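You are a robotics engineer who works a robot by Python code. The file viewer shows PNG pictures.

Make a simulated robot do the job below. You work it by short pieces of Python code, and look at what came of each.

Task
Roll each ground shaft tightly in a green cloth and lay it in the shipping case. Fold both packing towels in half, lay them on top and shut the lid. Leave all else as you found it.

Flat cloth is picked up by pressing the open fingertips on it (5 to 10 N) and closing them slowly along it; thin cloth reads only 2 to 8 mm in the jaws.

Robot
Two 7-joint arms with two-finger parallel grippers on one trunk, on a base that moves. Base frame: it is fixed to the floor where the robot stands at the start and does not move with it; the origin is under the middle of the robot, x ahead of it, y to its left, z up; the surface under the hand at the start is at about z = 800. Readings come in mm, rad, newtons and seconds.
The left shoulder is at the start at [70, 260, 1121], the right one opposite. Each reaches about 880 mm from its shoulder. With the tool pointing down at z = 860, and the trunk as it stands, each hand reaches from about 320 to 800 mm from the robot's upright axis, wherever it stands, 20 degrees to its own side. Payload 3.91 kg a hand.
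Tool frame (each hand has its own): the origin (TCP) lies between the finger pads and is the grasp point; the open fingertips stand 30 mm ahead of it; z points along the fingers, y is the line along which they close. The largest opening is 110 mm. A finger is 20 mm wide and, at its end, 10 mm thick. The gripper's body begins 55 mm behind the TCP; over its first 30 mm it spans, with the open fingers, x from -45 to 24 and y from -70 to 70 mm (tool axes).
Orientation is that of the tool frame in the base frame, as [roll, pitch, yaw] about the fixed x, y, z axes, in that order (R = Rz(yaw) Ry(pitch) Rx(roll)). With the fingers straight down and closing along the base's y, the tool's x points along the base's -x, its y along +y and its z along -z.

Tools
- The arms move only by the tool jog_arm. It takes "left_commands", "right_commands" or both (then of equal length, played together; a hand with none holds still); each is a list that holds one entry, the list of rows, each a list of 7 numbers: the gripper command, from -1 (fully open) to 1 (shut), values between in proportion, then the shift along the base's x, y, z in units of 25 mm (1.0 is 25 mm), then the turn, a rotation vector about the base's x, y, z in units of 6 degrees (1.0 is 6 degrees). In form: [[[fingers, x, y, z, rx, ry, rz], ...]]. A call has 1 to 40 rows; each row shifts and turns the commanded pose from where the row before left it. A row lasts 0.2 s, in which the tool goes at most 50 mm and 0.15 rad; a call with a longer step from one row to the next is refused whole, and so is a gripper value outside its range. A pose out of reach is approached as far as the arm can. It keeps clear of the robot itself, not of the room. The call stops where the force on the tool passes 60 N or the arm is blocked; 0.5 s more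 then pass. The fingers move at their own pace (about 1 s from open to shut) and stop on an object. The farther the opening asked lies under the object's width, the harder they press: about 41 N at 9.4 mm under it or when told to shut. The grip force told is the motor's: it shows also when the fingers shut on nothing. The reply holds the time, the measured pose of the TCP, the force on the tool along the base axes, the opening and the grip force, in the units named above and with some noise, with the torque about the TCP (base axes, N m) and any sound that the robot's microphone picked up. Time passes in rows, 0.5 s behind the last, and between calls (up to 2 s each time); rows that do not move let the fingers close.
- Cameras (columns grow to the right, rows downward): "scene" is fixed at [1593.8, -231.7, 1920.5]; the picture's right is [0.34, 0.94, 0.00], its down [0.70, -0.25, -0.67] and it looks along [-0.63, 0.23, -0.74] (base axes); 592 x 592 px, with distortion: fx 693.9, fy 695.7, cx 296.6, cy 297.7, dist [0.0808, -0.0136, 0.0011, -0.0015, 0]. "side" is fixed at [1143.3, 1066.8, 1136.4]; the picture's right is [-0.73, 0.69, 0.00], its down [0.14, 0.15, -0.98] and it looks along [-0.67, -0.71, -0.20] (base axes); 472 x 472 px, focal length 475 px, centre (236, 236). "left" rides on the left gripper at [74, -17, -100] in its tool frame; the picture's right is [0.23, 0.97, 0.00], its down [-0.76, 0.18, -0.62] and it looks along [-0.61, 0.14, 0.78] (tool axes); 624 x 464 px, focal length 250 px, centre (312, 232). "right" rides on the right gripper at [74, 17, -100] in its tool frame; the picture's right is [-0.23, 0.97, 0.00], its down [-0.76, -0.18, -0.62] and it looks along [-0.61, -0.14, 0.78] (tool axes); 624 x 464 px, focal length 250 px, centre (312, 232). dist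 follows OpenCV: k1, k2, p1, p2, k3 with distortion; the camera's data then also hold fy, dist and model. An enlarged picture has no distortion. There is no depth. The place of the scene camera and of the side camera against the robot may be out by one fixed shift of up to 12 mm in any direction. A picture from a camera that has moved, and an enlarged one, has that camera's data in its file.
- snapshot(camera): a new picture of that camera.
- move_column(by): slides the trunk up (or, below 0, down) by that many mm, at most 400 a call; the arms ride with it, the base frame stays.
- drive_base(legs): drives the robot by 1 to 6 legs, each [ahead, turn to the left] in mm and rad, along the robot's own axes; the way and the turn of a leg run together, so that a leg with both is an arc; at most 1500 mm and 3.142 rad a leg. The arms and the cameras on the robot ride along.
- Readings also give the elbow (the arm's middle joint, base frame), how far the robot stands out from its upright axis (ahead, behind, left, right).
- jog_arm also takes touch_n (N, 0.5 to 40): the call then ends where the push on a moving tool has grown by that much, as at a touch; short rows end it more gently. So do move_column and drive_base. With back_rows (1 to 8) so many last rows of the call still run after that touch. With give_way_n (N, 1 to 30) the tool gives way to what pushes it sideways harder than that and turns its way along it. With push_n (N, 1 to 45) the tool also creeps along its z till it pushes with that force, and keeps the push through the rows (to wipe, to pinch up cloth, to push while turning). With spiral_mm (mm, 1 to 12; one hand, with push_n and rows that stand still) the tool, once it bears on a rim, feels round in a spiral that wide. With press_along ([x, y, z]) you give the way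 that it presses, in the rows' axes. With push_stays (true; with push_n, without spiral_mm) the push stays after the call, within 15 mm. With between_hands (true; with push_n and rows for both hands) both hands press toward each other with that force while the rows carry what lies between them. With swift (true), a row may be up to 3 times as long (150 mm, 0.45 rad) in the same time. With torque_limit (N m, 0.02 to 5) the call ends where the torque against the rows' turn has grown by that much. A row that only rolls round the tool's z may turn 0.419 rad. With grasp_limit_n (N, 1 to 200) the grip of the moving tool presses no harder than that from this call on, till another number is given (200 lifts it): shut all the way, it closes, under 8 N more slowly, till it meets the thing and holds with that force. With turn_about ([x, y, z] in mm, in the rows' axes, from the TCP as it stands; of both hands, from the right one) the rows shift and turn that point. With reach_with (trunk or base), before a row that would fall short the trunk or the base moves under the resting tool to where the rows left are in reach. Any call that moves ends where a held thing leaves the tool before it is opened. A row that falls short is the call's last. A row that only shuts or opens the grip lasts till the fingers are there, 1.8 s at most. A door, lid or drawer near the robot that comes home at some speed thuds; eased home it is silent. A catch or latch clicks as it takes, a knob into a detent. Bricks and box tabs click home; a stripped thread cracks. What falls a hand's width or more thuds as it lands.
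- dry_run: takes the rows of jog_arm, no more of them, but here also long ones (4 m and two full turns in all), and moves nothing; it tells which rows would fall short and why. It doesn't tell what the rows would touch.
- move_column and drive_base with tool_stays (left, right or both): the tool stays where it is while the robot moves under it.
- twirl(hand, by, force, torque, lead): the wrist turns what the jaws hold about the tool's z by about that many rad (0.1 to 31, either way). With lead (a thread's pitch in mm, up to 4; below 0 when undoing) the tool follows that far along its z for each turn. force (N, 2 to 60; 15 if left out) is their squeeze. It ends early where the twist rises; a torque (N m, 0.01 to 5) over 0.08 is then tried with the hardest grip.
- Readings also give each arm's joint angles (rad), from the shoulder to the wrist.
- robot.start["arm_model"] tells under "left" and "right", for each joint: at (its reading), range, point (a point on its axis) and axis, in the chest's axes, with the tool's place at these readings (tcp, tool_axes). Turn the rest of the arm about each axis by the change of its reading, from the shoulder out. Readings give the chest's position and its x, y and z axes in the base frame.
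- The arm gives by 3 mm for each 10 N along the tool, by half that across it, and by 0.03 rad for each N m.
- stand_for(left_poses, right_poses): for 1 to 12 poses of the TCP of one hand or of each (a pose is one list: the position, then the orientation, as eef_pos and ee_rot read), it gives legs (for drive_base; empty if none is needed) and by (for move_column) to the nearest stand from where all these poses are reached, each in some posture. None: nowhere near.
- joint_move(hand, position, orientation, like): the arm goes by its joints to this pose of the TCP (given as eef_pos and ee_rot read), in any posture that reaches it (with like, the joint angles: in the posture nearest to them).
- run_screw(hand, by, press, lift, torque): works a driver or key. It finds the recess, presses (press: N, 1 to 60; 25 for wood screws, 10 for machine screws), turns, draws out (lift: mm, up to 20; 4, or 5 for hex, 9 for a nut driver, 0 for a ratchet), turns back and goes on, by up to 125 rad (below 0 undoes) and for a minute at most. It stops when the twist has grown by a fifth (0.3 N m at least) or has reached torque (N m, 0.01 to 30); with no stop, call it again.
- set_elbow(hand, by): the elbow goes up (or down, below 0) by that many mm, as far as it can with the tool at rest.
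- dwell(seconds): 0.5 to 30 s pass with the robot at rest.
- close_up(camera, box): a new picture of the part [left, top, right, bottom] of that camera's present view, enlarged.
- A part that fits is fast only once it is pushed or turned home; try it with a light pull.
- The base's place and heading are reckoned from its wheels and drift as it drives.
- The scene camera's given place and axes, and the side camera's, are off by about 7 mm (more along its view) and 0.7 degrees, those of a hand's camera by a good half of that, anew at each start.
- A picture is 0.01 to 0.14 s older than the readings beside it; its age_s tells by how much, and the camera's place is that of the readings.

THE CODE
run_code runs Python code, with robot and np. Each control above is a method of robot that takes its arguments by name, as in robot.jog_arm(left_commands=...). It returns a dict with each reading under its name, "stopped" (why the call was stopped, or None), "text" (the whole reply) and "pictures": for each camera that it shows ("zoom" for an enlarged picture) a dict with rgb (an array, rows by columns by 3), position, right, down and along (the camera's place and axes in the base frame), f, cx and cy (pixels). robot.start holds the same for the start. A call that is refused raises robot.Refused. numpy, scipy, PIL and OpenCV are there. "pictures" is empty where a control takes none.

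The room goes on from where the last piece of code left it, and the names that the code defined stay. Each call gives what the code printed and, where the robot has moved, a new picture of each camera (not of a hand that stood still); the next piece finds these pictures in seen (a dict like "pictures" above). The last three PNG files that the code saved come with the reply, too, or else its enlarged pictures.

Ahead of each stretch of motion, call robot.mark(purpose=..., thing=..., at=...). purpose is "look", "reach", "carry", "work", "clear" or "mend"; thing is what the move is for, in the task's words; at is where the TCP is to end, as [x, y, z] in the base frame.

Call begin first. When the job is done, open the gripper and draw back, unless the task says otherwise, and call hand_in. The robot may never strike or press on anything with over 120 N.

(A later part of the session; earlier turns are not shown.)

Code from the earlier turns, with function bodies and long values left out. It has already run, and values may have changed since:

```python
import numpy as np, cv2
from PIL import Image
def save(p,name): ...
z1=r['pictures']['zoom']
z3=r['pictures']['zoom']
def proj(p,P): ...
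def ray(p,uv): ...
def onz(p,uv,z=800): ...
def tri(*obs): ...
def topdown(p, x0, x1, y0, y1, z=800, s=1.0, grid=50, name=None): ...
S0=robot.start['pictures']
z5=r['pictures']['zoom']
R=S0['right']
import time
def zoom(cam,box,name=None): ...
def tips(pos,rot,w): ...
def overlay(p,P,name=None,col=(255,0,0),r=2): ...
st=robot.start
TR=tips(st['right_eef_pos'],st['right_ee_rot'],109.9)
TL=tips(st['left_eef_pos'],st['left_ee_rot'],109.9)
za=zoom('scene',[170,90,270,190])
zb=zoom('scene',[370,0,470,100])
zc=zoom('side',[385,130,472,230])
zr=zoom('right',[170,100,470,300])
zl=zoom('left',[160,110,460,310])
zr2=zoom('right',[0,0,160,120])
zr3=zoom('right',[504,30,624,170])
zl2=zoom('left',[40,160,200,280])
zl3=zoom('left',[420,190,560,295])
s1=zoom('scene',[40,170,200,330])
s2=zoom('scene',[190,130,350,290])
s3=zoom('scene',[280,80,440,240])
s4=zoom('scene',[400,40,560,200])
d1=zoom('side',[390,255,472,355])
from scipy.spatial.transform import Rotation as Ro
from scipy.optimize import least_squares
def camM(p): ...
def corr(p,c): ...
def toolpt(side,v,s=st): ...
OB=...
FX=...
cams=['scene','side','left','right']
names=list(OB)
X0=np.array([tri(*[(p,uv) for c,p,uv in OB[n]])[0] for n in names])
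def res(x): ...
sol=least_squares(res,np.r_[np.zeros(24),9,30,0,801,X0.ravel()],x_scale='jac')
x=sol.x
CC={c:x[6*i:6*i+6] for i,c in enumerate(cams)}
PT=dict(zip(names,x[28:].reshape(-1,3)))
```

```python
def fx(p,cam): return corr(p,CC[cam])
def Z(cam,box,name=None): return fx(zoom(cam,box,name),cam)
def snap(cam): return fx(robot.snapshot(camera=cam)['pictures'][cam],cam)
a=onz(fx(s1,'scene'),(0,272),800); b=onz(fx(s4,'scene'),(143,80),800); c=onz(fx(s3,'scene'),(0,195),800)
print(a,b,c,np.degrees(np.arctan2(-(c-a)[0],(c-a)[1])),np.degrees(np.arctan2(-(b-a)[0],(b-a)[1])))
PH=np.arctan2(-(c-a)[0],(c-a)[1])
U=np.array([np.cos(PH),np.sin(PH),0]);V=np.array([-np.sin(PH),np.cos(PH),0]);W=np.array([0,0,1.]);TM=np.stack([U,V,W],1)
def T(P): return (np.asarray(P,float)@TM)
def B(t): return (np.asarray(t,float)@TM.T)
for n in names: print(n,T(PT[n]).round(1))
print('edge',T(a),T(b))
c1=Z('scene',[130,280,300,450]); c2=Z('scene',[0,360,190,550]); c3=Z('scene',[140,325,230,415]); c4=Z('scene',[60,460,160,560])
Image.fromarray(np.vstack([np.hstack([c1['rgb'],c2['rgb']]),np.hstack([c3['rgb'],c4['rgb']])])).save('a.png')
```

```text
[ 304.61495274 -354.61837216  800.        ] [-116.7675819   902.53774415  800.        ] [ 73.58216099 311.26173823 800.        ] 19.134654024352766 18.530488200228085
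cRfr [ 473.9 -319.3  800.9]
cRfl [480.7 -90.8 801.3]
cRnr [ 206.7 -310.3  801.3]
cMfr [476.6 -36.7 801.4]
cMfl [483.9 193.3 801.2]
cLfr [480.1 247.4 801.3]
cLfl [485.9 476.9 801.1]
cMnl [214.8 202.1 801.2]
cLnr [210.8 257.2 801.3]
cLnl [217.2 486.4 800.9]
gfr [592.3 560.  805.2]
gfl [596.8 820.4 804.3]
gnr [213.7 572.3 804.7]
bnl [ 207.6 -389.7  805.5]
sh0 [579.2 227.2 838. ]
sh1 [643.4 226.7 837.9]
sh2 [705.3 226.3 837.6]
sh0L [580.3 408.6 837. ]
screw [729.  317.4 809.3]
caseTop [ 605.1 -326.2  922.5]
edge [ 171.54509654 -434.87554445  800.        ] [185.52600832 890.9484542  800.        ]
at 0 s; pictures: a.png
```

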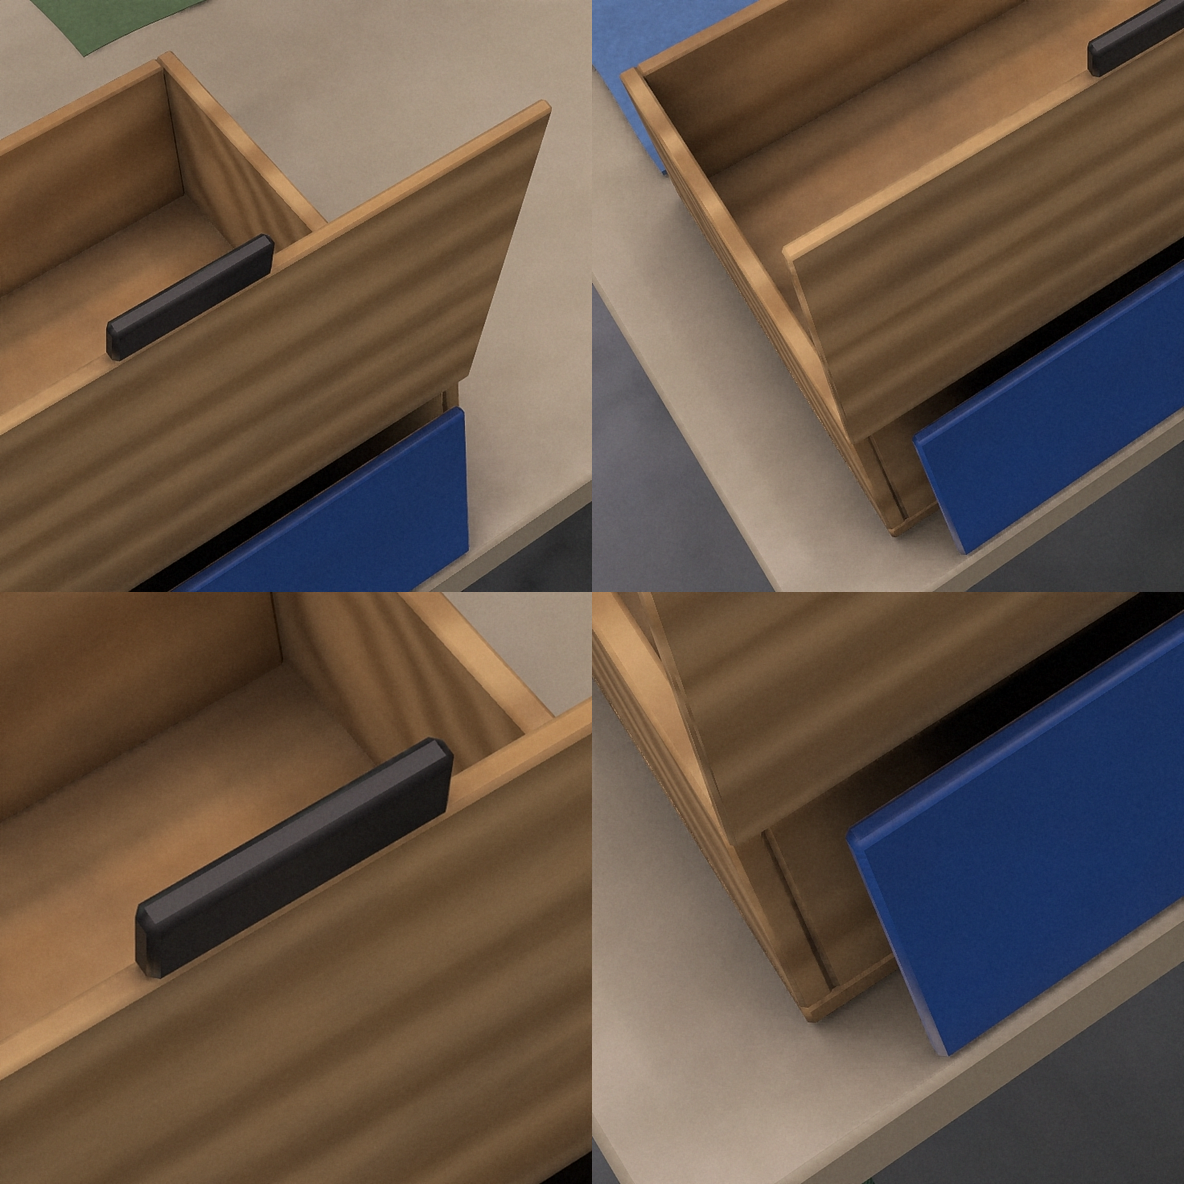

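```python
PH=np.radians(18.5)
U=np.array([np.cos(PH),np.sin(PH),0]);V=np.array([-np.sin(PH),np.cos(PH),0]);TM=np.stack([U,V,W],1)
for n in names: print(n,T(PT[n]).round(1))
print('edge',T(a),T(b))
def tz(p,uv,z): return T(onz(p,uv,z)).round(1)
def onplane(p,uv,ax,val):
    o=T(p['position']);d=T(ray(p,uv));t=(val-o[ax])/d[ax];return (o+t*d).round(1)
print('top outer near-left',tz(c1,(166,51),922.5),'inner near-left',tz(c1,(164,68),922.5))
print('top outer near-right',tz(c2,(27,73),922.5),'inner',tz(c2,(47,77),922.5))
print('floor inner near-left',[tz(c3,(283,68),z) for z in (806,808,810,812)])
print('bottom far right',tz(c4,(218,430),800))
print('side wall top left',tz(c1,(327,222),922.5),tz(c1,(311,231),922.5))
print('blue board', tz(c4,(355,464),800),tz(c1,(469,550),800))
print('table corner',tz(sc:=fx(S0['scene'],'scene'),(75,574),800))
vr=tz(c2,(27,73),922.5)[1]; vl=tz(c1,(166,51),922.5)[1]
print('lid top right',onplane(c2,(190,247),1,vr),onplane(c2,(200,262),1,vr),'lid bottom right',onplane(c2,(262,445),1,vr))
print('lid top left',onplane(c1,(543,99),1,vl),onplane(c1,(551,108),1,vl),'lid bottom left',onplane(c1,(469,377),1,vl))
print('blue towel far right',tz(c2,(72,173),805), 'from R', tz(fx(zr,'right'),(104,348),805))
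def tdT(p,u0,u1,v0,v1,z=800,s=1.0,grid=50,name=None):
    q=dict(p)
    for k in('position','right','down','along'): q[k]=T(p[k])
    return topdown(q,u0,u1,v0,v1,z,s,grid,name)
tdT(sc,120,950,-800,950,s=0.9,grid=100,name='a.png')
tdT(fx(R,'right'),120,750,-800,0,z=804,s=1.2,grid=50,name='b.png')
```

```text
cRfr [ 477.4 -314.   800.9]
cRfl [481.7 -85.5 801.3]
cRnr [ 210.1 -308.   801.3]
cMfr [477.  -31.5 801.4]
cMfl [481.8 198.6 801.2]
cLfr [477.4 252.7 801.3]
cLfl [480.6 482.2 801.1]
cMnl [212.6 204.5 801.2]
cLnr [207.9 259.5 801.3]
cLnl [211.8 488.8 800.9]
gfr [586.  566.5 805.2]
gfl [587.7 826.9 804.3]
gnr [207.3 574.6 804.7]
bnl [ 211.9 -387.4  805.5]
sh0 [576.6 233.6 838. ]
sh1 [640.8 233.8 837.9]
sh2 [702.7 234.1 837.6]
sh0L [575.7 415.  837. ]
screw [725.4 325.5 809.3]
caseTop [ 608.7 -319.4  922.5]
edge [ 176.35150469 -432.9487338   800.        ] [175.64596872 892.94878995 800.        ]
top outer near-left [ 607.2 -321.2  922.5] inner near-left [ 617.2 -328.9  922.5]
top outer near-right [ 604.7 -655.4  922.5] inner [ 613.9 -648.   922.5]
floor inner near-left [array([ 611.3, -326.2,  806. ]), array([ 612.8, -326.9,  808. ]), array([ 614.3, -327.6,  810. ]), array([ 615.8, -328.3,  812. ])]
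bottom far right [ 870.2 -657.7  800. ]
side wall top left [ 760.7 -320.5  922.5] [ 760.4 -330.4  922.5]
blue board [ 902.3 -632.9  800. ] [ 902.3 -337.9  800. ]
table corner [ 907.9 -713.6  800. ]
lid top right [ 911.8 -655.4 1144.8] [ 920.5 -655.4 1144.8] lid bottom right [ 860.7 -655.4  888. ]
lid top left [ 940.1 -321.2 1181.4] [ 945.3 -321.2 1180.6] lid bottom left [ 883.7 -321.2  922.1]
blue towel far right [ 589.8 -656.2  805. ] from R [ 586.1 -394.7  805. ]
at 0 s; pictures: a.png, b.png
```

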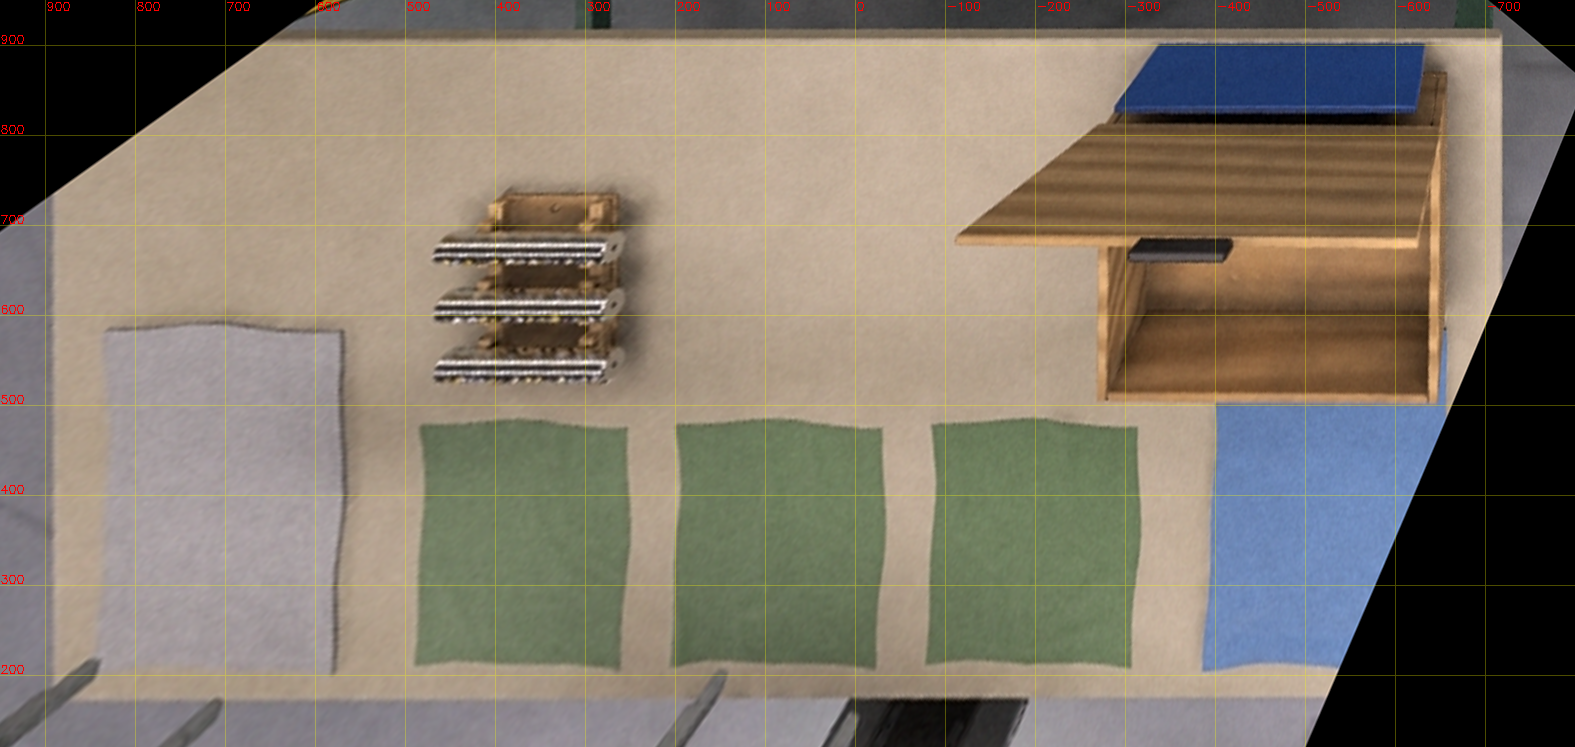

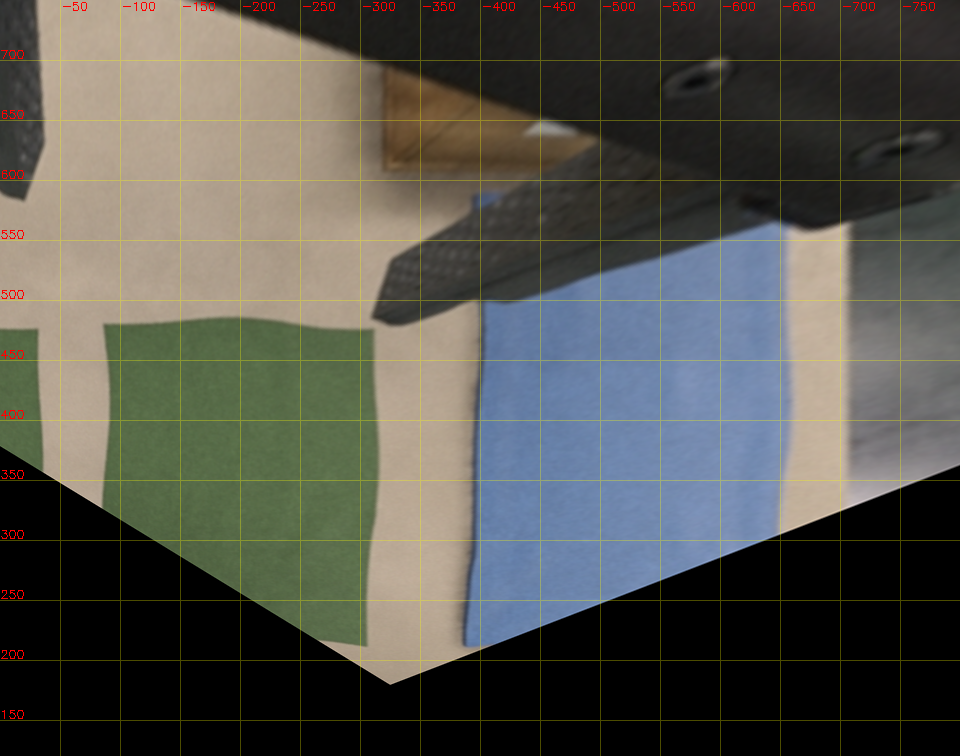

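```python
e1=Z('side',[190,90,350,270]); e2=Z('side',[180,360,370,472]); e3=Z('scene',[60,0,270,210])
im=np.zeros((592,472*2+592,3),np.uint8); im[:472,:472]=e1['rgb']; im[:472,472:944]=e2['rgb']; im[:,944:]=e3['rgb']
Image.fromarray(im).save('a.png')
for z in (100,200,300,400,500): print(z,tz(sc,(305,525),z),tz(sc,(540,348),z),tz(sc,(520,308),z))
r=robot.dry_run(left_commands=[[[0,8,-8,-4,0,0,-12]]]); print(r)
print(robot.stand_for(right_poses=[list(B([794,-488,850]))+[np.pi,0,PH+np.pi/2]]))
```

```text
100 [ 843.3 -170.3  100. ] [857.5 826.4 100. ] [704.  915.2 100. ]
200 [ 876.3 -200.8  200. ] [889.7 741.1 200. ] [744.7 825.  200. ]
300 [ 909.3 -231.3  300. ] [921.9 655.7 300. ] [785.3 734.8 300. ]
400 [ 942.3 -261.9  400. ] [954.1 570.4 400. ] [826.  644.6 400. ]
500 [ 975.3 -292.4  500. ] [986.3 485.1 500. ] [866.6 554.3 500. ]
{'stopped': None, 'text': 'every row is in reach', 'every row is in reach': '', 'pictures': {}}
{'stopped': None, 'text': 'legs: [[0.0, -0.321], [237.2, 0.0], [0.0, 0.583]]\nby: 0.0', 'legs': [[0.0, -0.321], [237.2, 0.0], [0.0, 0.583]], 'by': 0.0, 'pictures': {}}
at 0 s; pictures: scene, side, a.png
```

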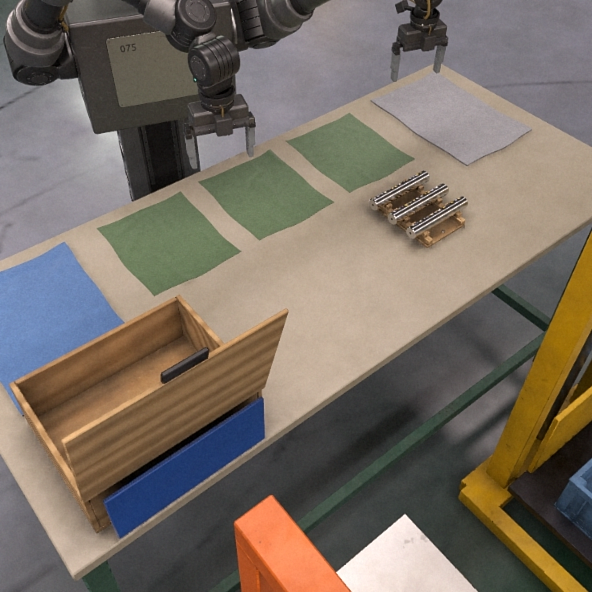

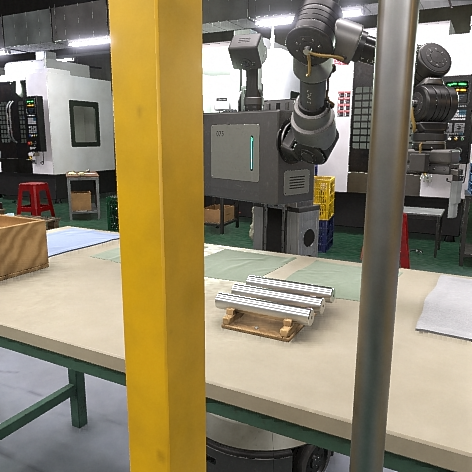

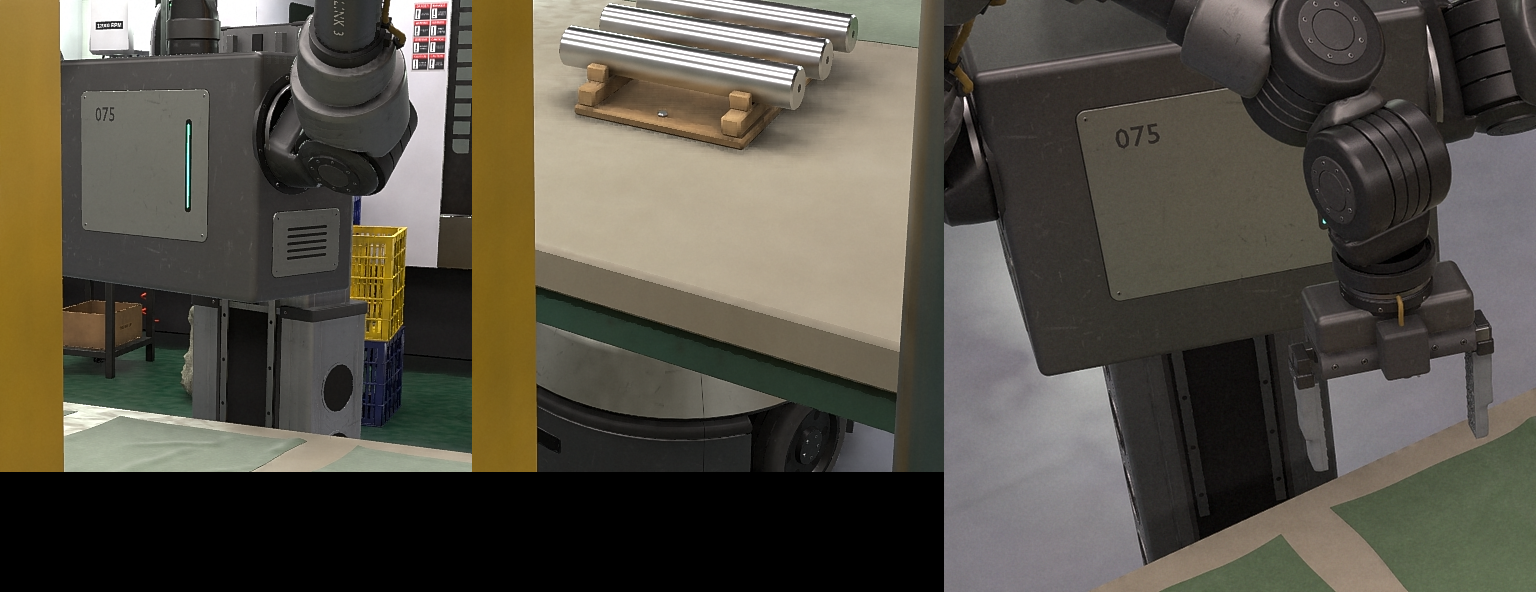

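```python
print('plate TL',tri((e1,(85,94)),(e3,(141,118))),'plate BL',tri((e1,(85,227)),(e3,(175,294))))
def onx(p,uv,x):
    d=ray(p,uv);t=(x-p['position'][0])/d[0];return (p['position']+t*d).round()
xp=tri((e1,(85,94)),(e3,(141,118)))[0][0]
print('chest corner',onx(e3,(98,375),xp),onx(e1,(252,302),xp),onx(e1,(245,60),xp))
print('rail screw',tri((e1,(224,392)),(e3,(257,509))),tri((e1,(271,398)),(e3,(336,491))))
AM=robot.start['arm_model']
def fk(side,q,full=False):
    m=AM[side]; Rm=np.eye(3); t=np.zeros(3); ax=[];pt=[]
    for i in range(7):
        a=np.array(m['axis'][i]);a/=np.linalg.norm(a);p=np.array(m['point'][i])
        ax.append(Rm@a);pt.append(Rm@p+t)
        Ri=Ro.from_rotvec(a*(q[i]-m['at'][i])).as_matrix()
        t=Rm@(p-Ri@p)+t; Rm=Rm@Ri
    P=Rm@np.array(m['tcp'])+t; M=Rm@np.array(m['tool_axes']).T
    return (P,M,np.array(ax),np.array(pt)) if full else (P,M)
def ik(side,P,M,q0,it=80,center=0.02):
    rg=np.array(AM[side]['range']);q=np.array(q0,float);mid=rg.mean(1);half=(rg[:,1]-rg[:,0])/2
    for k in range(it):
        p,m,ax,pt=fk(side,q,True)
        e=np.r_[(P-p)/300,Ro.from_matrix(M@m.T).as_rotvec()]
        J=np.vstack([np.cross(ax,p-pt).T/300,ax.T])
        Ji=J.T@np.linalg.inv(J@J.T+1e-3*np.eye(6))
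        g=-((q-mid)/half)**5
        dq=Ji@e+(np.eye(7)-Ji@J)@g*(0.3 if k<it-15 else 0)
        dq*=min(1,0.3/max(np.abs(dq).max(),1e-9))
        q=np.clip(q+dq,rg[:,0]+.02,rg[:,1]-.02)
    p,m=fk(side,q)
    return q,np.linalg.norm(P-p),np.linalg.norm(Ro.from_matrix(M@m.T).as_rotvec())
print(fk('left',st['left_joint angles']),fk('right',st['right_joint angles']))
best=0
for e in np.linspace(0.03,2.5,14):
    q=np.array(AM['left']['at']);q[3]=e; _,_,ax,pt=fk('left',q,True); print(round(e,2),np.linalg.norm(pt[5]-pt[1]).round())
```

```text
plate TL (array([ 135.6,  -97. , 1161.4]), array([1.5, 1.5])) plate BL (array([ 134.4,  -97.5, 1004. ]), array([1.1, 1.1]))
chest corner [ 136. -172.  944.] [136. 179. 940.] [ 136.  162. 1195.]
rail screw (array([  5.9, -29.6, 741.5]), array([58.1, 58.1])) (array([  6.8,  50.4, 745.5]), array([59.8, 59.8]))
(array([ 194.63647572,  634.67130259, -112.76262283]), array([[-9.99998244e-01,  1.84563352e-04, -2.32377916e-03],
       [ 1.83946609e-04,  1.00000390e+00, -1.28362737e-03],
       [ 2.32563501e-03, -1.28321909e-03, -1.00000170e+00]])) (array([453.75837163,  49.48903143, -49.08438409]), array([[-9.99999699e-01,  8.20859683e-04, -9.44929359e-05],
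       [ 8.20970679e-04,  9.99999419e-01, -7.53403521e-04],
       [ 9.39144085e-05, -7.53520836e-04, -9.99999752e-01]]))
0.03 650.0
0.22 652.0
0.41 649.0
0.6 639.0
0.79 625.0
0.98 605.0
1.17 580.0
1.36 550.0
1.55 515.0
1.74 476.0
1.93 434.0
2.12 388.0
2.31 340.0
2.5 291.0
at 0 s; pictures: none, as the robot has not moved
```

```python
def ony(p,uv,y):
    d=ray(p,uv);t=(y-p['position'][1])/d[1];return (p['position']+t*d).round()
print('column edges',[ (ony(e1,(305,380),y),ony(e1,(363,380),y)) for y in (80,90)],[(onx(e3,(180,420),x),onx(e1,(195,380),x)) for x in(-20,0,20)])
def Rz(a): return Ro.from_euler('z',a,degrees=True).as_matrix()
def Ry(a): return Ro.from_euler('y',a,degrees=True).as_matrix()
def Rx(a): return Ro.from_euler('x',a,degrees=True).as_matrix()
def ori(cam_deg,lean=0):
    # table frame; fingers down, camera side (tool x) at heading cam_deg; lean>0 : fingers point forward (+u)
    return Ry(-lean)@Rz(cam_deg)@np.diag([1.,-1,-1])
def chk(stand,side,poses,q0=None,zc=1121,verbose=True):
    u,v,ps=stand; Rb=Rz(ps)
    q=np.array(q0 if q0 is not None else ([1.2,0.6,0.8,1.6,0,0.8,0] if side=='left' else [1.2,0.6,-0.8,1.6,0,0.8,0]),float)
    rg=np.array(AM[side]['range'])
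    for P,M in poses:
        q,e,er=ik(side,Rb.T@(np.array(P,float)-[u,v,zc]),Rb.T@M,q)
        el=Rb@fk(side,q,True)[3][3]+[u,v,zc]
        if verbose: print(side[0],np.round(P),'err %.0f %.2f'%(e,er),q.round(2),'margin %.2f'%np.minimum(q-rg[:,0],rg[:,1]-q).min(),'elbow',el.round())
    return q
for nm,stand,vc in [('M',(-130,-80,20),86),('R',(-140,-90,-10),-196),('L',(30,-60,52),371)]:
    print(nm)
    chk(stand,'left',[((331,vc,836),ori(90)),((233,vc+68,830),ori(90)),((360,vc+68,840),ori(90)),((320,vc,860),ori(45,35)),((310,vc,850),ori(0,72)),((510,vc,835),ori(0,68))],q0=st['left_joint angles'])
    chk(stand,'right',[((233,vc-68,830),ori(-90)),((360,vc-68,840),ori(-90)),((485,vc,840),ori(-90))],q0=[2.28,0.4,-1.41,2.06,-1.1,0.49,1.0])
print('F');chk((60,-90,0),'right',[((690,-488,850),ori(-90)),((745,-488,850),ori(-90)),((800,-488,850),ori(-90,12))],q0=[2.28,0.4,-1.41,2.06,-1.1,0.49,1.0])
chk((60,-90,0),'left',[((703,324,858),ori(90))],q0=st['left_joint angles'])
```

```text
column edges [(array([-82.,  80., 807.]), array([-205.,   80.,  790.])), (array([-69.,  90., 811.]), array([-192.,   90.,  793.]))] [(array([ -20., -101.,  775.]), array([-20., -56., 795.])), (array([   0., -103.,  789.]), array([  0., -37., 801.])), (array([  20., -104.,  803.]), array([ 20., -17., 807.]))]
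M
l [331  86 836] err 271 0.66 [ 2.2  -0.38  2.55  2.    0.76  0.13  2.  ] margin 0.02 elbow [ 175.  175. 1312.]
l [233 154 830] err 187 0.55 [ 2.2  -0.38  2.55  2.26  0.72 -0.04  1.71] margin 0.02 elbow [ 176.  175. 1311.]
l [360 154 840] err 198 0.43 [ 2.11 -0.38  2.55  1.75  0.77  0.28  1.94] margin 0.02 elbow [ 190.  180. 1283.]
l [320  86 860] err 350 0.90 [ 2.17 -0.38  2.55  2.49  0.49 -0.97  1.27] margin 0.02 elbow [ 180.  177. 1303.]
l [310  86 850] err 320 0.68 [ 1.79 -0.38  2.55  2.49  1.01 -1.97 -0.44] margin 0.02 elbow [ 223.  192. 1174.]
l [510  86 835] err 567 2.14 [ 2.18 -0.08  2.55  2.36  1.45 -1.99 -2.98] margin 0.02 elbow [ 157.  287. 1317.]
r [233  18 830] err 0 0.00 [ 1.79  0.01 -1.94  2.09 -1.15  0.01  2.4 ] margin 0.32 elbow [ 366. -150. 1193.]
r [360  18 840] err 0 0.00 [ 1.79  0.15 -1.98  1.75 -1.17  0.15  1.94] margin 0.30 elbow [ 384. -201. 1192.]
r [485  86 840] err 0 0.00 [ 1.71 -0.1  -2.08  0.88 -1.24  0.43  1.37] margin 0.23 elbow [ 352. -111. 1156.]
R
l [ 331 -196  836] err 292 0.73 [ 2.22 -0.38  2.55  2.04  0.76  0.1   2.56] margin 0.02 elbow [ 248.  -21. 1318.]
l [ 233 -128  830] err 248 0.83 [ 2.26 -0.38  2.55  2.44  0.77 -0.19  2.38] margin 0.02 elbow [ 241.  -20. 1328.]
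l [ 360 -128  840] err 218 0.52 [ 2.18 -0.38  2.55  1.96  0.75  0.17  2.41] margin 0.02 elbow [ 256.  -23. 1304.]
l [ 320 -196  860] err 564 1.27 [ 1.84 -0.38  2.55  2.49 -0.86 -0.73  2.98] margin 0.02 elbow [ 299.  -30. 1191.]
l [ 310 -196  850] err 533 2.93 [ 1.95 -0.38  2.55  2.27 -1.03  1.45  1.75] margin 0.02 elbow [ 289.  -28. 1230.]
l [ 510 -196  835] err 661 2.57 [ 1.87 -0.38  2.55  2.32 -0.59  0.99  2.33] margin 0.02 elbow [ 296.  -30. 1202.]
r [ 233 -264  830] err 0 0.00 [ 1.8   0.22 -1.99  2.17 -1.14 -0.01  1.72] margin 0.32 elbow [ 237. -477. 1194.]
r [ 360 -264  840] err 0 0.00 [ 1.79  0.16 -2.    1.65 -1.16  0.19  1.31] margin 0.30 elbow [ 245. -454. 1191.]
r [ 485 -196  840] err 0 0.00 [ 1.7  -0.3  -2.25  0.68 -1.18  0.62  0.89] margin 0.10 elbow [ 255. -286. 1147.]
L
l [331 371 836] err 230 0.51 [ 2.14 -0.38  2.55  1.83  0.76  0.23  1.41] margin 0.02 elbow [ 161.  327. 1291.]
l [233 439 830] err 118 0.27 [ 2.09 -0.38  2.55  1.86  0.73  0.22  1.14] margin 0.02 elbow [ 166.  334. 1275.]
l [360 439 840] err 160 0.30 [ 1.99 -0.38  2.55  1.41  0.82  0.46  1.5 ] margin 0.02 elbow [ 174.  344. 1244.]
l [320 371 860] err 168 0.34 [ 2.13 -0.38  2.55  2.11  1.03 -0.48  0.19] margin 0.02 elbow [ 162.  328. 1288.]
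l [310 371 850] err 172 0.58 [ 1.79 -0.14  2.55  2.14  1.45 -0.69 -1.71] margin 0.02 elbow [ 126.  428. 1179.]
l [510 371 835] err 274 0.40 [ 1.84 -0.38  2.55  1.65  0.9  -0.98 -0.37] margin 0.02 elbow [ 183.  356. 1190.]
r [233 303 830] err 0 0.00 [ 1.72 -0.19 -1.85  1.7  -1.24  0.11  2.79] margin 0.21 elbow [ 423.  183. 1168.]
r [360 303 840] err 0 0.00 [ 1.76  0.07 -1.92  1.69 -1.21  0.15  2.52] margin 0.25 elbow [ 505.  133. 1182.]
r [485 371 840] err 0 0.00 [ 1.72  0.05 -2.01  1.1  -1.25  0.32  1.98] margin 0.22 elbow [ 502.  138. 1163.]
F
r [ 690 -488  850] err 0 0.00 [ 1.75  0.57 -2.07  1.08 -1.28  0.32  0.52] margin 0.18 elbow [ 460. -533. 1166.]
r [ 745 -488  850] err 0 0.00 [ 1.68  0.3  -2.37  0.54 -1.22  0.7   0.33] margin 0.20 elbow [ 498. -440. 1141.]
r [ 800 -488  850] err 0 0.00 [ 1.64  0.28 -2.29  0.43 -1.05  0.6   0.36] margin 0.27 elbow [ 500. -434. 1125.]
l [703 324 858] err 0 0.00 [ 1.79 -0.    2.17  1.02  1.15  0.49  2.09] margin 0.31 elbow [ 503.  194. 1185.]
at 0 s; pictures: none, as the robot has not moved
```

```python
def ik(side,P,M,q0,it=80):
    rg=np.array(AM[side]['range']);mid=rg.mean(1);half=(rg[:,1]-rg[:,0])/2
    q0=np.clip(np.array(q0,float),rg[:,0]+.03,rg[:,1]-.03)
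    def f(q):
        p,m=fk(side,q)
        return np.r_[(P-p)/3,100*Ro.from_matrix(M@m.T).as_rotvec(),0.5*((q-mid)/half)**3,0.1*(q-q0)]
    s=least_squares(f,q0,bounds=(rg[:,0]+.02,rg[:,1]-.02),max_nfev=60)
    q=s.x;p,m=fk(side,q)
    return q,np.linalg.norm(P-p),np.linalg.norm(Ro.from_matrix(M@m.T).as_rotvec())
QL=[1.8,0.1,2,1.8,1.15,0.1,-0.5];QR=[1.8,0.1,-2,1.8,-1.15,0.1,1.5]
for zc in (1121,1250):
  for nm,stand,vc in [('M',(-130,-80,20),86),('R',(-140,-90,-10),-196),('L',(30,-60,52),371)]:
    print(nm,zc)
    chk(stand,'left',[((331,vc,836),ori(90)),((233,vc+68,830),ori(90)),((360,vc+68,840),ori(90)),((320,vc,860),ori(45,35)),((310,vc,850),ori(0,72)),((510,vc,835),ori(0,68))],q0=st['left_joint angles'],zc=zc)
    chk(stand,'right',[((233,vc-68,830),ori(-90)),((360,vc-68,840),ori(-90)),((310,vc,850),ori(0,72)),((510,vc,835),ori(0,68)),((485,vc,840),ori(-90))],q0=QR,zc=zc)
```

```text
M 1121
l [331  86 836] err 108 0.14 [ 1.43 -0.38  2.55  0.07  1.45  0.99  2.98] margin 0.02 elbow [ 219.  191. 1044.]
l [233 154 830] err 107 0.31 [ 2.04 -0.38  2.55  2.13  1.    0.03  1.27] margin 0.02 elbow [ 200.  184. 1260.]
l [360 154 840] err 73 0.17 [ 1.58 -0.38  2.49  0.32  1.45  0.91  2.88] margin 0.02 elbow [ 226.  195. 1099.]
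l [320  86 860] err 168 0.53 [ 1.58 -0.38  2.26  0.05  1.43  0.6   2.23] margin 0.02 elbow [ 226.  200. 1103.]
l [310  86 850] err 199 0.59 [ 0.42 -0.38  1.09  0.05 -1.32  0.27  1.42] margin 0.02 elbow [ 36. 134. 796.]
l [510  86 835] err 154 0.14 [ 1.06 -0.38 -0.02  0.05 -0.08  0.08  2.98] margin 0.02 elbow [197. 165. 976.]
r [233  18 830] err 0 0.00 [ 1.83 -0.01 -1.99  2.1  -1.08  0.02  2.4 ] margin 0.38 elbow [ 361. -146. 1206.]
r [360  18 840] err 0 0.00 [ 1.84  0.13 -2.05  1.76 -1.09  0.18  1.96] margin 0.38 elbow [ 379. -196. 1207.]
r [310  86 850] err 77 0.33 [ 1.89 -0.38 -2.31  1.9  -1.45 -0.58  1.1 ] margin 0.02 elbow [ 281.  -35. 1209.]
r [510  86 835] err 0 0.00 [ 1.62 -0.29 -2.35  1.32 -1.45 -0.81  0.68] margin 0.02 elbow [ 316.  -57. 1117.]
r [485  86 840] err 0 0.00 [ 1.74 -0.11 -2.16  0.92 -1.16  0.49  1.44] margin 0.29 elbow [ 350. -111. 1165.]
R 1121
l [ 331 -196  836] err 129 0.32 [ 1.64 -0.38  2.55  0.63  1.34  0.72  2.98] margin 0.02 elbow [ 305.  -31. 1121.]
l [ 233 -128  830] err 172 0.49 [ 1.69 -0.38  2.55  0.88  1.45  0.74  2.98] margin 0.02 elbow [ 305.  -31. 1137.]
l [ 360 -128  840] err 99 0.29 [ 1.73 -0.38  2.55  0.77  1.32  0.78  2.98] margin 0.02 elbow [ 304.  -31. 1152.]
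l [ 320 -196  860] err 166 0.55 [ 1.57 -0.38  2.55  0.05  1.45  1.1   2.81] margin 0.02 elbow [ 304.  -31. 1094.]
l [ 310 -196  850] err 287 0.82 [ 1.5  -0.38  2.03  0.05  0.99  0.71  1.81] margin 0.02 elbow [ 308.  -22. 1081.]
l [ 510 -196  835] err 162 0.25 [ 0.91 -0.38  1.38  0.05 -0.47  0.51  1.61] margin 0.02 elbow [241.  -7. 904.]
r [ 233 -264  830] err 0 0.00 [ 1.84  0.2  -2.05  2.17 -1.07 -0.01  1.73] margin 0.34 elbow [ 236. -470. 1209.]
r [ 360 -264  840] err 0 0.00 [ 1.83  0.14 -2.07  1.66 -1.09  0.22  1.33] margin 0.38 elbow [ 243. -447. 1205.]
r [ 310 -196  850] err 52 0.19 [ 1.85 -0.38 -2.48  2.12 -1.45 -1.1   1.08] margin 0.02 elbow [ 244. -261. 1191.]
r [ 510 -196  835] err 0 0.00 [ 1.48  0.12 -2.03  1.59 -0.37 -1.19 -0.79] margin 0.52 elbow [ 251. -441. 1072.]
r [ 485 -196  840] err 0 0.00 [ 1.72 -0.3  -2.3   0.74 -1.1   0.66  0.97] margin 0.10 elbow [ 255. -289. 1155.]
L 1121
l [331 371 836] err 83 0.14 [ 1.49 -0.38  2.55  0.15  1.45  1.01  2.43] margin 0.02 elbow [ 185.  358. 1066.]
l [233 439 830] err 59 0.18 [ 1.97 -0.38  2.55  1.6   0.93  0.37  1.12] margin 0.02 elbow [ 176.  346. 1236.]
l [360 439 840] err 37 0.08 [ 1.58 -0.38  2.3   0.28  1.45  0.72  2.32] margin 0.02 elbow [ 184.  365. 1104.]
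l [320 371 860] err 144 0.39 [ 1.53 -0.29  1.84  0.05  1.45 -0.14  1.58] margin 0.02 elbow [ 159.  399. 1099.]
l [310 371 850] err 88 0.18 [ 1.72 -0.38  2.55  1.69  1.45 -0.77 -0.94] margin 0.02 elbow [ 187.  360. 1150.]
l [510 371 835] err 76 0.24 [ 1.48 -0.38  2.55  0.8   1.05 -0.65 -0.25] margin 0.02 elbow [ 184.  357. 1065.]
r [233 303 830] err 0 0.00 [ 1.77 -0.2  -1.91  1.71 -1.16  0.14  2.81] margin 0.19 elbow [ 417.  182. 1183.]
r [360 303 840] err 0 0.00 [ 1.81  0.05 -2.    1.7  -1.12  0.19  2.55] margin 0.34 elbow [ 499.  134. 1199.]
r [310 371 850] err 108 0.47 [ 1.89 -0.38 -2.29  1.6  -1.45 -0.16  1.16] margin 0.02 elbow [ 354.  196. 1209.]
r [510 371 835] err 20 0.15 [ 1.68 -0.38 -2.55  1.16 -1.45 -0.24  0.91] margin 0.02 elbow [ 367.  204. 1135.]
r [485 371 840] err 0 0.00 [ 1.75  0.03 -2.1   1.13 -1.17  0.38  2.04] margin 0.30 elbow [ 499.  139. 1175.]
M 1250
l [331  86 836] err 62 0.20 [ 1.24 -0.38  2.3   0.05  1.36  0.78  2.98] margin 0.02 elbow [ 202.  190. 1115.]
l [233 154 830] err 123 0.30 [ 1.18 -0.32  2.06  0.05  1.45  0.61  2.98] margin 0.02 elbow [ 193.  214. 1096.]
l [360 154 840] err 48 0.14 [ 1.29 -0.34  2.01  0.05  1.38  0.51  2.98] margin 0.02 elbow [ 208.  212. 1135.]
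l [320  86 860] err 169 0.46 [ 1.24 -0.38  1.95  0.05  1.05  0.31  2.09] margin 0.02 elbow [ 205.  197. 1123.]
l [310  86 850] err 136 0.38 [ 0.33 -0.38  1.29  0.05 -1.22  0.1   1.35] margin 0.02 elbow [  3. 124. 910.]
l [510  86 835] err 78 0.12 [ 0.8  -0.38  0.9   0.05 -0.38  0.19  1.94] margin 0.02 elbow [ 142.  170. 1012.]
r [233  18 830] err 0 0.00 [ 1.47 -0.01 -2.06  1.88 -1.13 -0.24  2.21] margin 0.34 elbow [ 367. -144. 1199.]
r [360  18 840] err 0 0.00 [ 1.51  0.12 -2.03  1.56 -1.1  -0.06  1.79] margin 0.36 elbow [ 386. -189. 1213.]
r [310  86 850] err 16 0.04 [ 1.01 -0.06 -2.07  1.57 -0.   -1.99 -0.92] margin 0.02 elbow [ 299. -146. 1038.]
r [510  86 835] err 0 0.00 [ 1.09  0.06 -1.89  1.21 -0.12 -1.48 -0.98] margin 0.46 elbow [ 334. -181. 1064.]
r [485  86 840] err 0 0.00 [ 0.76 -0.25 -0.25  0.96 -0.02 -1.75 -0.85] margin 0.16 elbow [ 248. -114. 1006.]
R 1250
l [ 331 -196  836] err 108 0.19 [ 1.15 -0.38  2.55  0.05  0.93  1.    2.98] margin 0.02 elbow [ 263.  -24. 1080.]
l [ 233 -128  830] err 153 0.42 [ 1.25 -0.38  2.55  0.45  1.14  0.83  2.98] margin 0.02 elbow [ 279.  -26. 1113.]
l [ 360 -128  840] err 86 0.24 [ 1.39 -0.38  2.5   0.49  1.08  0.79  2.98] margin 0.02 elbow [ 295.  -28. 1160.]
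l [ 320 -196  860] err 171 0.51 [ 1.26 -0.38  2.14  0.05  1.05  0.7   2.58] margin 0.02 elbow [ 287.  -20. 1123.]
l [ 310 -196  850] err 121 0.41 [ 0.29 -0.38  0.79  0.05 -1.26  0.95  1.44] margin 0.02 elbow [ 76.  14. 912.]
l [ 510 -196  835] err 89 0.16 [ 0.75 -0.38  1.28  0.05 -0.49  0.54  1.69] margin 0.02 elbow [205.  -2. 992.]
r [ 233 -264  830] err 0 0.00 [ 1.49  0.2  -2.09  1.95 -1.1  -0.26  1.54] margin 0.37 elbow [ 243. -471. 1205.]
r [ 360 -264  840] err 0 0.00 [ 1.51  0.12 -2.03  1.45 -1.1  -0.01  1.17] margin 0.37 elbow [ 252. -443. 1213.]
r [ 310 -196  850] err 0 0.00 [ 1.13  0.06 -2.15  1.87 -0.92 -1.85 -0.17] margin 0.16 elbow [ 215. -415. 1074.]
r [ 510 -196  835] err 0 0.00 [ 1.1   0.1  -2.06  1.27  0.38 -1.04 -1.5 ] margin 0.50 elbow [ 209. -426. 1066.]
r [ 485 -196  840] err 0 0.00 [ 0.99 -0.28 -0.24  0.51 -0.82 -1.5  -0.56] margin 0.12 elbow [ 217. -303. 1077.]
L 1250
l [331 371 836] err 48 0.15 [ 1.28 -0.38  1.98  0.05  1.4   0.49  2.5 ] margin 0.02 elbow [ 169.  355. 1133.]
l [233 439 830] err 78 0.18 [ 1.24 -0.27  1.36  0.05  1.45 -0.14  2.48] margin 0.02 elbow [ 144.  390. 1137.]
l [360 439 840] err 15 0.04 [ 1.31 -0.38  1.56  0.05  1.37  0.07  2.56] margin 0.02 elbow [ 172.  362. 1157.]
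l [320 371 860] err 129 0.36 [ 1.25 -0.23  1.97  0.05  1.18 -0.07  1.38] margin 0.02 elbow [ 130.  397. 1120.]
l [310 371 850] err 46 0.07 [ 1.35 -0.38  2.55  1.45  1.45 -1.04 -1.05] margin 0.02 elbow [ 178.  349. 1147.]
l [510 371 835] err 48 0.12 [ 1.13 -0.38  2.55  0.41  0.62 -0.57 -0.06] margin 0.02 elbow [ 159.  325. 1074.]
r [233 303 830] err 0 0.00 [ 1.41 -0.21 -1.95  1.48 -1.21 -0.12  2.61] margin 0.19 elbow [ 414.  183. 1182.]
r [360 303 840] err 0 0.00 [ 1.48  0.03 -1.99  1.5  -1.15 -0.06  2.38] margin 0.32 elbow [ 498.  141. 1204.]
r [310 371 850] err 24 0.04 [ 0.85 -0.38 -1.73  0.78 -0.02 -1.99 -0.95] margin 0.02 elbow [ 300.  138. 1022.]
r [510 371 835] err 0 0.00 [ 0.94 -0.04 -1.54  0.95 -0.23 -1.81 -0.89] margin 0.19 elbow [ 430.  104. 1029.]
r [485 371 840] err 0 0.00 [ 0.7  -0.18 -0.35  1.11  0.38 -1.83 -0.65] margin 0.18 elbow [378.  87. 984.]
at 0 s; pictures: none, as the robot has not moved
```

```python
def rod(a,t):
    K=np.array([[0,-a[2],a[1]],[a[2],0,-a[0]],[-a[1],a[0],0]]);return np.eye(3)+np.sin(t)*K+(1-np.cos(t))*K@K
AMn={s:dict(a=np.array(AM[s]['axis'])/np.linalg.norm(AM[s]['axis'],axis=1)[:,None],p=np.array(AM[s]['point']),at=np.array(AM[s]['at']),tcp=np.array(AM[s]['tcp']),M=np.array(AM[s]['tool_axes']).T,rg=np.array(AM[s]['range'])) for s in('left','right')}
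def fk(side,q,full=False):
    m=AMn[side]; Rm=np.eye(3); t=np.zeros(3); ax=np.zeros((7,3));pt=np.zeros((7,3))
    for i in range(7):
        a=m['a'][i];p=m['p'][i]; ax[i]=Rm@a;pt[i]=Rm@p+t
        Ri=rod(a,q[i]-m['at'][i]); t=Rm@(p-Ri@p)+t; Rm=Rm@Ri
    P=Rm@m['tcp']+t; M=Rm@m['M']
    return (P,M,ax,pt) if full else (P,M)
def ik(side,P,M,q0,it=80):
    rg=AMn[side]['rg'];mid=rg.mean(1);half=(rg[:,1]-rg[:,0])/2
    q0=np.clip(np.array(q0,float),rg[:,0]+.03,rg[:,1]-.03)
    def f(q):
        p,m=fk(side,q)
        return np.r_[(P-p)/3,100*Ro.from_matrix(M@m.T).as_rotvec(),0.5*((q-mid)/half)**3,0.1*(q-q0)]
    def jac(q):
        p,m,ax,pt=fk(side,q,True)
        return np.vstack([-np.cross(ax,p-pt).T/3,-100*ax.T,np.diag(1.5*((q-mid)/half)**2/half),0.1*np.eye(7)])
    s=least_squares(f,q0,jac,bounds=(rg[:,0]+.02,rg[:,1]-.02),max_nfev=60)
    q=s.x;p,m=fk(side,q)
    return q,np.linalg.norm(P-p),np.linalg.norm(Ro.from_matrix(M@m.T).as_rotvec())
def score(stand,side,poses,zc,q0):
    u,v,ps=stand;Rb=Rz(ps);rg=AMn[side]['rg'];q=q0;m=9
    for P,M in poses:
        q,e,er=ik(side,Rb.T@(np.array(P,float)-[u,v,zc]),Rb.T@M,q)
        m=min(m,np.minimum(q-rg[:,0],rg[:,1]-q).min()-e/100-er)
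    return m
QN=[1.6,0.1,-2,1.8,-1.1,0.0,1.6]
out=[]
t0=time.time()
for zc in (1121,1230,1340):
  for u in (-120,-200,-280):
    for dv in (0,-100,-200):   # base v minus cloth v
      for ps in (-15,0,15,30):
        vc=0;stand=(u,dv,ps)
        a=score(stand,'left',[((331,vc,836),ori(90)),((233,vc+68,830),ori(90)),((360,vc+68,840),ori(90)),((320,vc,870),ori(45,35)),((310,vc,850),ori(0,72)),((510,vc,835),ori(0,68))],zc,QN)
        b=score(stand,'right',[((233,vc-68,830),ori(-90)),((360,vc-68,840),ori(-90))],zc,QN)
        c=score(stand,'right',[((485,vc,840),ori(-90))],zc,QN)
        out.append((min(a,b),a,b,c,zc,u,dv,ps))
out.sort(reverse=True)
for o in out[:30]: print(np.round(o,2))
print(time.time()-t0)
```

```text
[ 3.200e-01  3.500e-01  3.200e-01 -3.900e-01  1.121e+03 -2.000e+02
 -2.000e+02  1.500e+01]
[ 2.100e-01  2.100e-01  3.400e-01  3.300e-01  1.121e+03 -1.200e+02
 -2.000e+02  3.000e+01]
[ 2.00e-01  2.00e-01  3.50e-01 -2.90e-01  1.23e+03 -2.00e+02  0.00e+00
  0.00e+00]
[ 1.80e-01  1.80e-01  3.60e-01 -1.00e-01  1.23e+03 -2.00e+02 -1.00e+02
  1.50e+01]
[ 1.800e-01  1.800e-01  2.300e-01 -2.000e-02  1.121e+03 -1.200e+02
 -2.000e+02  1.500e+01]
[ 1.70e-01  1.90e-01  1.70e-01 -7.20e-01  1.23e+03 -2.00e+02 -1.00e+02
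  0.00e+00]
[ 1.70e-01  1.70e-01  3.40e-01 -5.70e-01  1.34e+03 -2.00e+02  0.00e+00
  0.00e+00]
[ 1.60e-01  1.60e-01  2.30e-01 -1.30e-01  1.23e+03 -1.20e+02 -2.00e+02
  1.50e+01]
[ 1.50e-01  1.50e-01  3.50e-01  3.20e-01  1.23e+03 -1.20e+02 -1.00e+02
  1.50e+01]
[ 1.30e-01  1.30e-01  2.50e-01 -8.50e-01  1.23e+03 -2.80e+02  0.00e+00
  0.00e+00]
[ 1.30e-01  1.30e-01  3.40e-01 -4.00e-02  1.34e+03 -1.20e+02  0.00e+00
  0.00e+00]
[ 1.00e-01  1.00e-01  3.30e-01  3.30e-01  1.34e+03 -1.20e+02 -2.00e+02
  3.00e+01]
[ 6.00e-02  6.00e-02  2.40e-01 -5.50e-01  1.34e+03 -1.20e+02 -1.00e+02
  0.00e+00]
[ 6.00e-02  6.00e-02  3.30e-01  1.70e-01  1.34e+03 -1.20e+02 -1.00e+02
  1.50e+01]
[ 3.000e-02  3.000e-02  1.700e-01 -8.800e-01  1.121e+03 -2.800e+02
 -2.000e+02  1.500e+01]
[ 3.00e-02  1.30e-01  3.00e-02 -9.70e-01  1.34e+03 -2.00e+02 -1.00e+02
  0.00e+00]
[ 3.00e-02  1.60e-01  3.00e-02 -1.13e+00  1.34e+03 -2.00e+02  0.00e+00
 -1.50e+01]
[ 2.00e-02  2.00e-02  2.20e-01  3.60e-01  1.23e+03 -1.20e+02  0.00e+00
  1.50e+01]
[ 2.00e-02  2.00e-02  2.60e-01 -3.80e-01  1.34e+03 -1.20e+02 -2.00e+02
  1.50e+01]
[ 2.000e-02  2.000e-02  3.000e-02  3.400e-01  1.121e+03 -1.200e+02
 -1.000e+02  3.000e+01]
[ 2.00e-02  2.00e-02  3.40e-01  3.30e-01  1.23e+03 -1.20e+02 -2.00e+02
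  3.00e+01]
[ 1.00e-02  1.00e-02  2.90e-01 -5.30e-01  1.23e+03 -2.00e+02 -2.00e+02
  1.50e+01]
[ 1.00e-02  1.00e-02  1.80e-01 -8.20e-01  1.34e+03 -2.00e+02 -2.00e+02
  1.50e+01]
[-0.00e+00 -0.00e+00  2.30e-01  3.60e-01  1.23e+03 -1.20e+02 -1.00e+02
  3.00e+01]
[-0.000e+00 -0.000e+00  3.600e-01  1.600e-01  1.121e+03 -2.000e+02
 -2.000e+02  3.000e+01]
[-2.00e-02 -2.00e-02  3.50e-01  3.80e-01  1.34e+03 -1.20e+02  0.00e+00
  1.50e+01]
[-4.000e-02 -4.000e-02  2.000e-02 -8.200e-01  1.121e+03 -1.200e+02
 -2.000e+02  0.000e+00]
[-6.00e-02 -6.00e-02  1.60e-01 -6.00e-01  1.34e+03 -1.20e+02  0.00e+00
 -1.50e+01]
[-6.000e-02 -6.000e-02  3.400e-01 -4.900e-01  1.121e+03 -2.800e+02
 -1.000e+02  1.500e+01]
[-7.00e-02 -7.00e-02 -3.00e-02 -8.90e-01  1.23e+03 -1.20e+02 -2.00e+02
  0.00e+00]
12.108999967575073
at 0 s; pictures: none, as the robot has not moved
```

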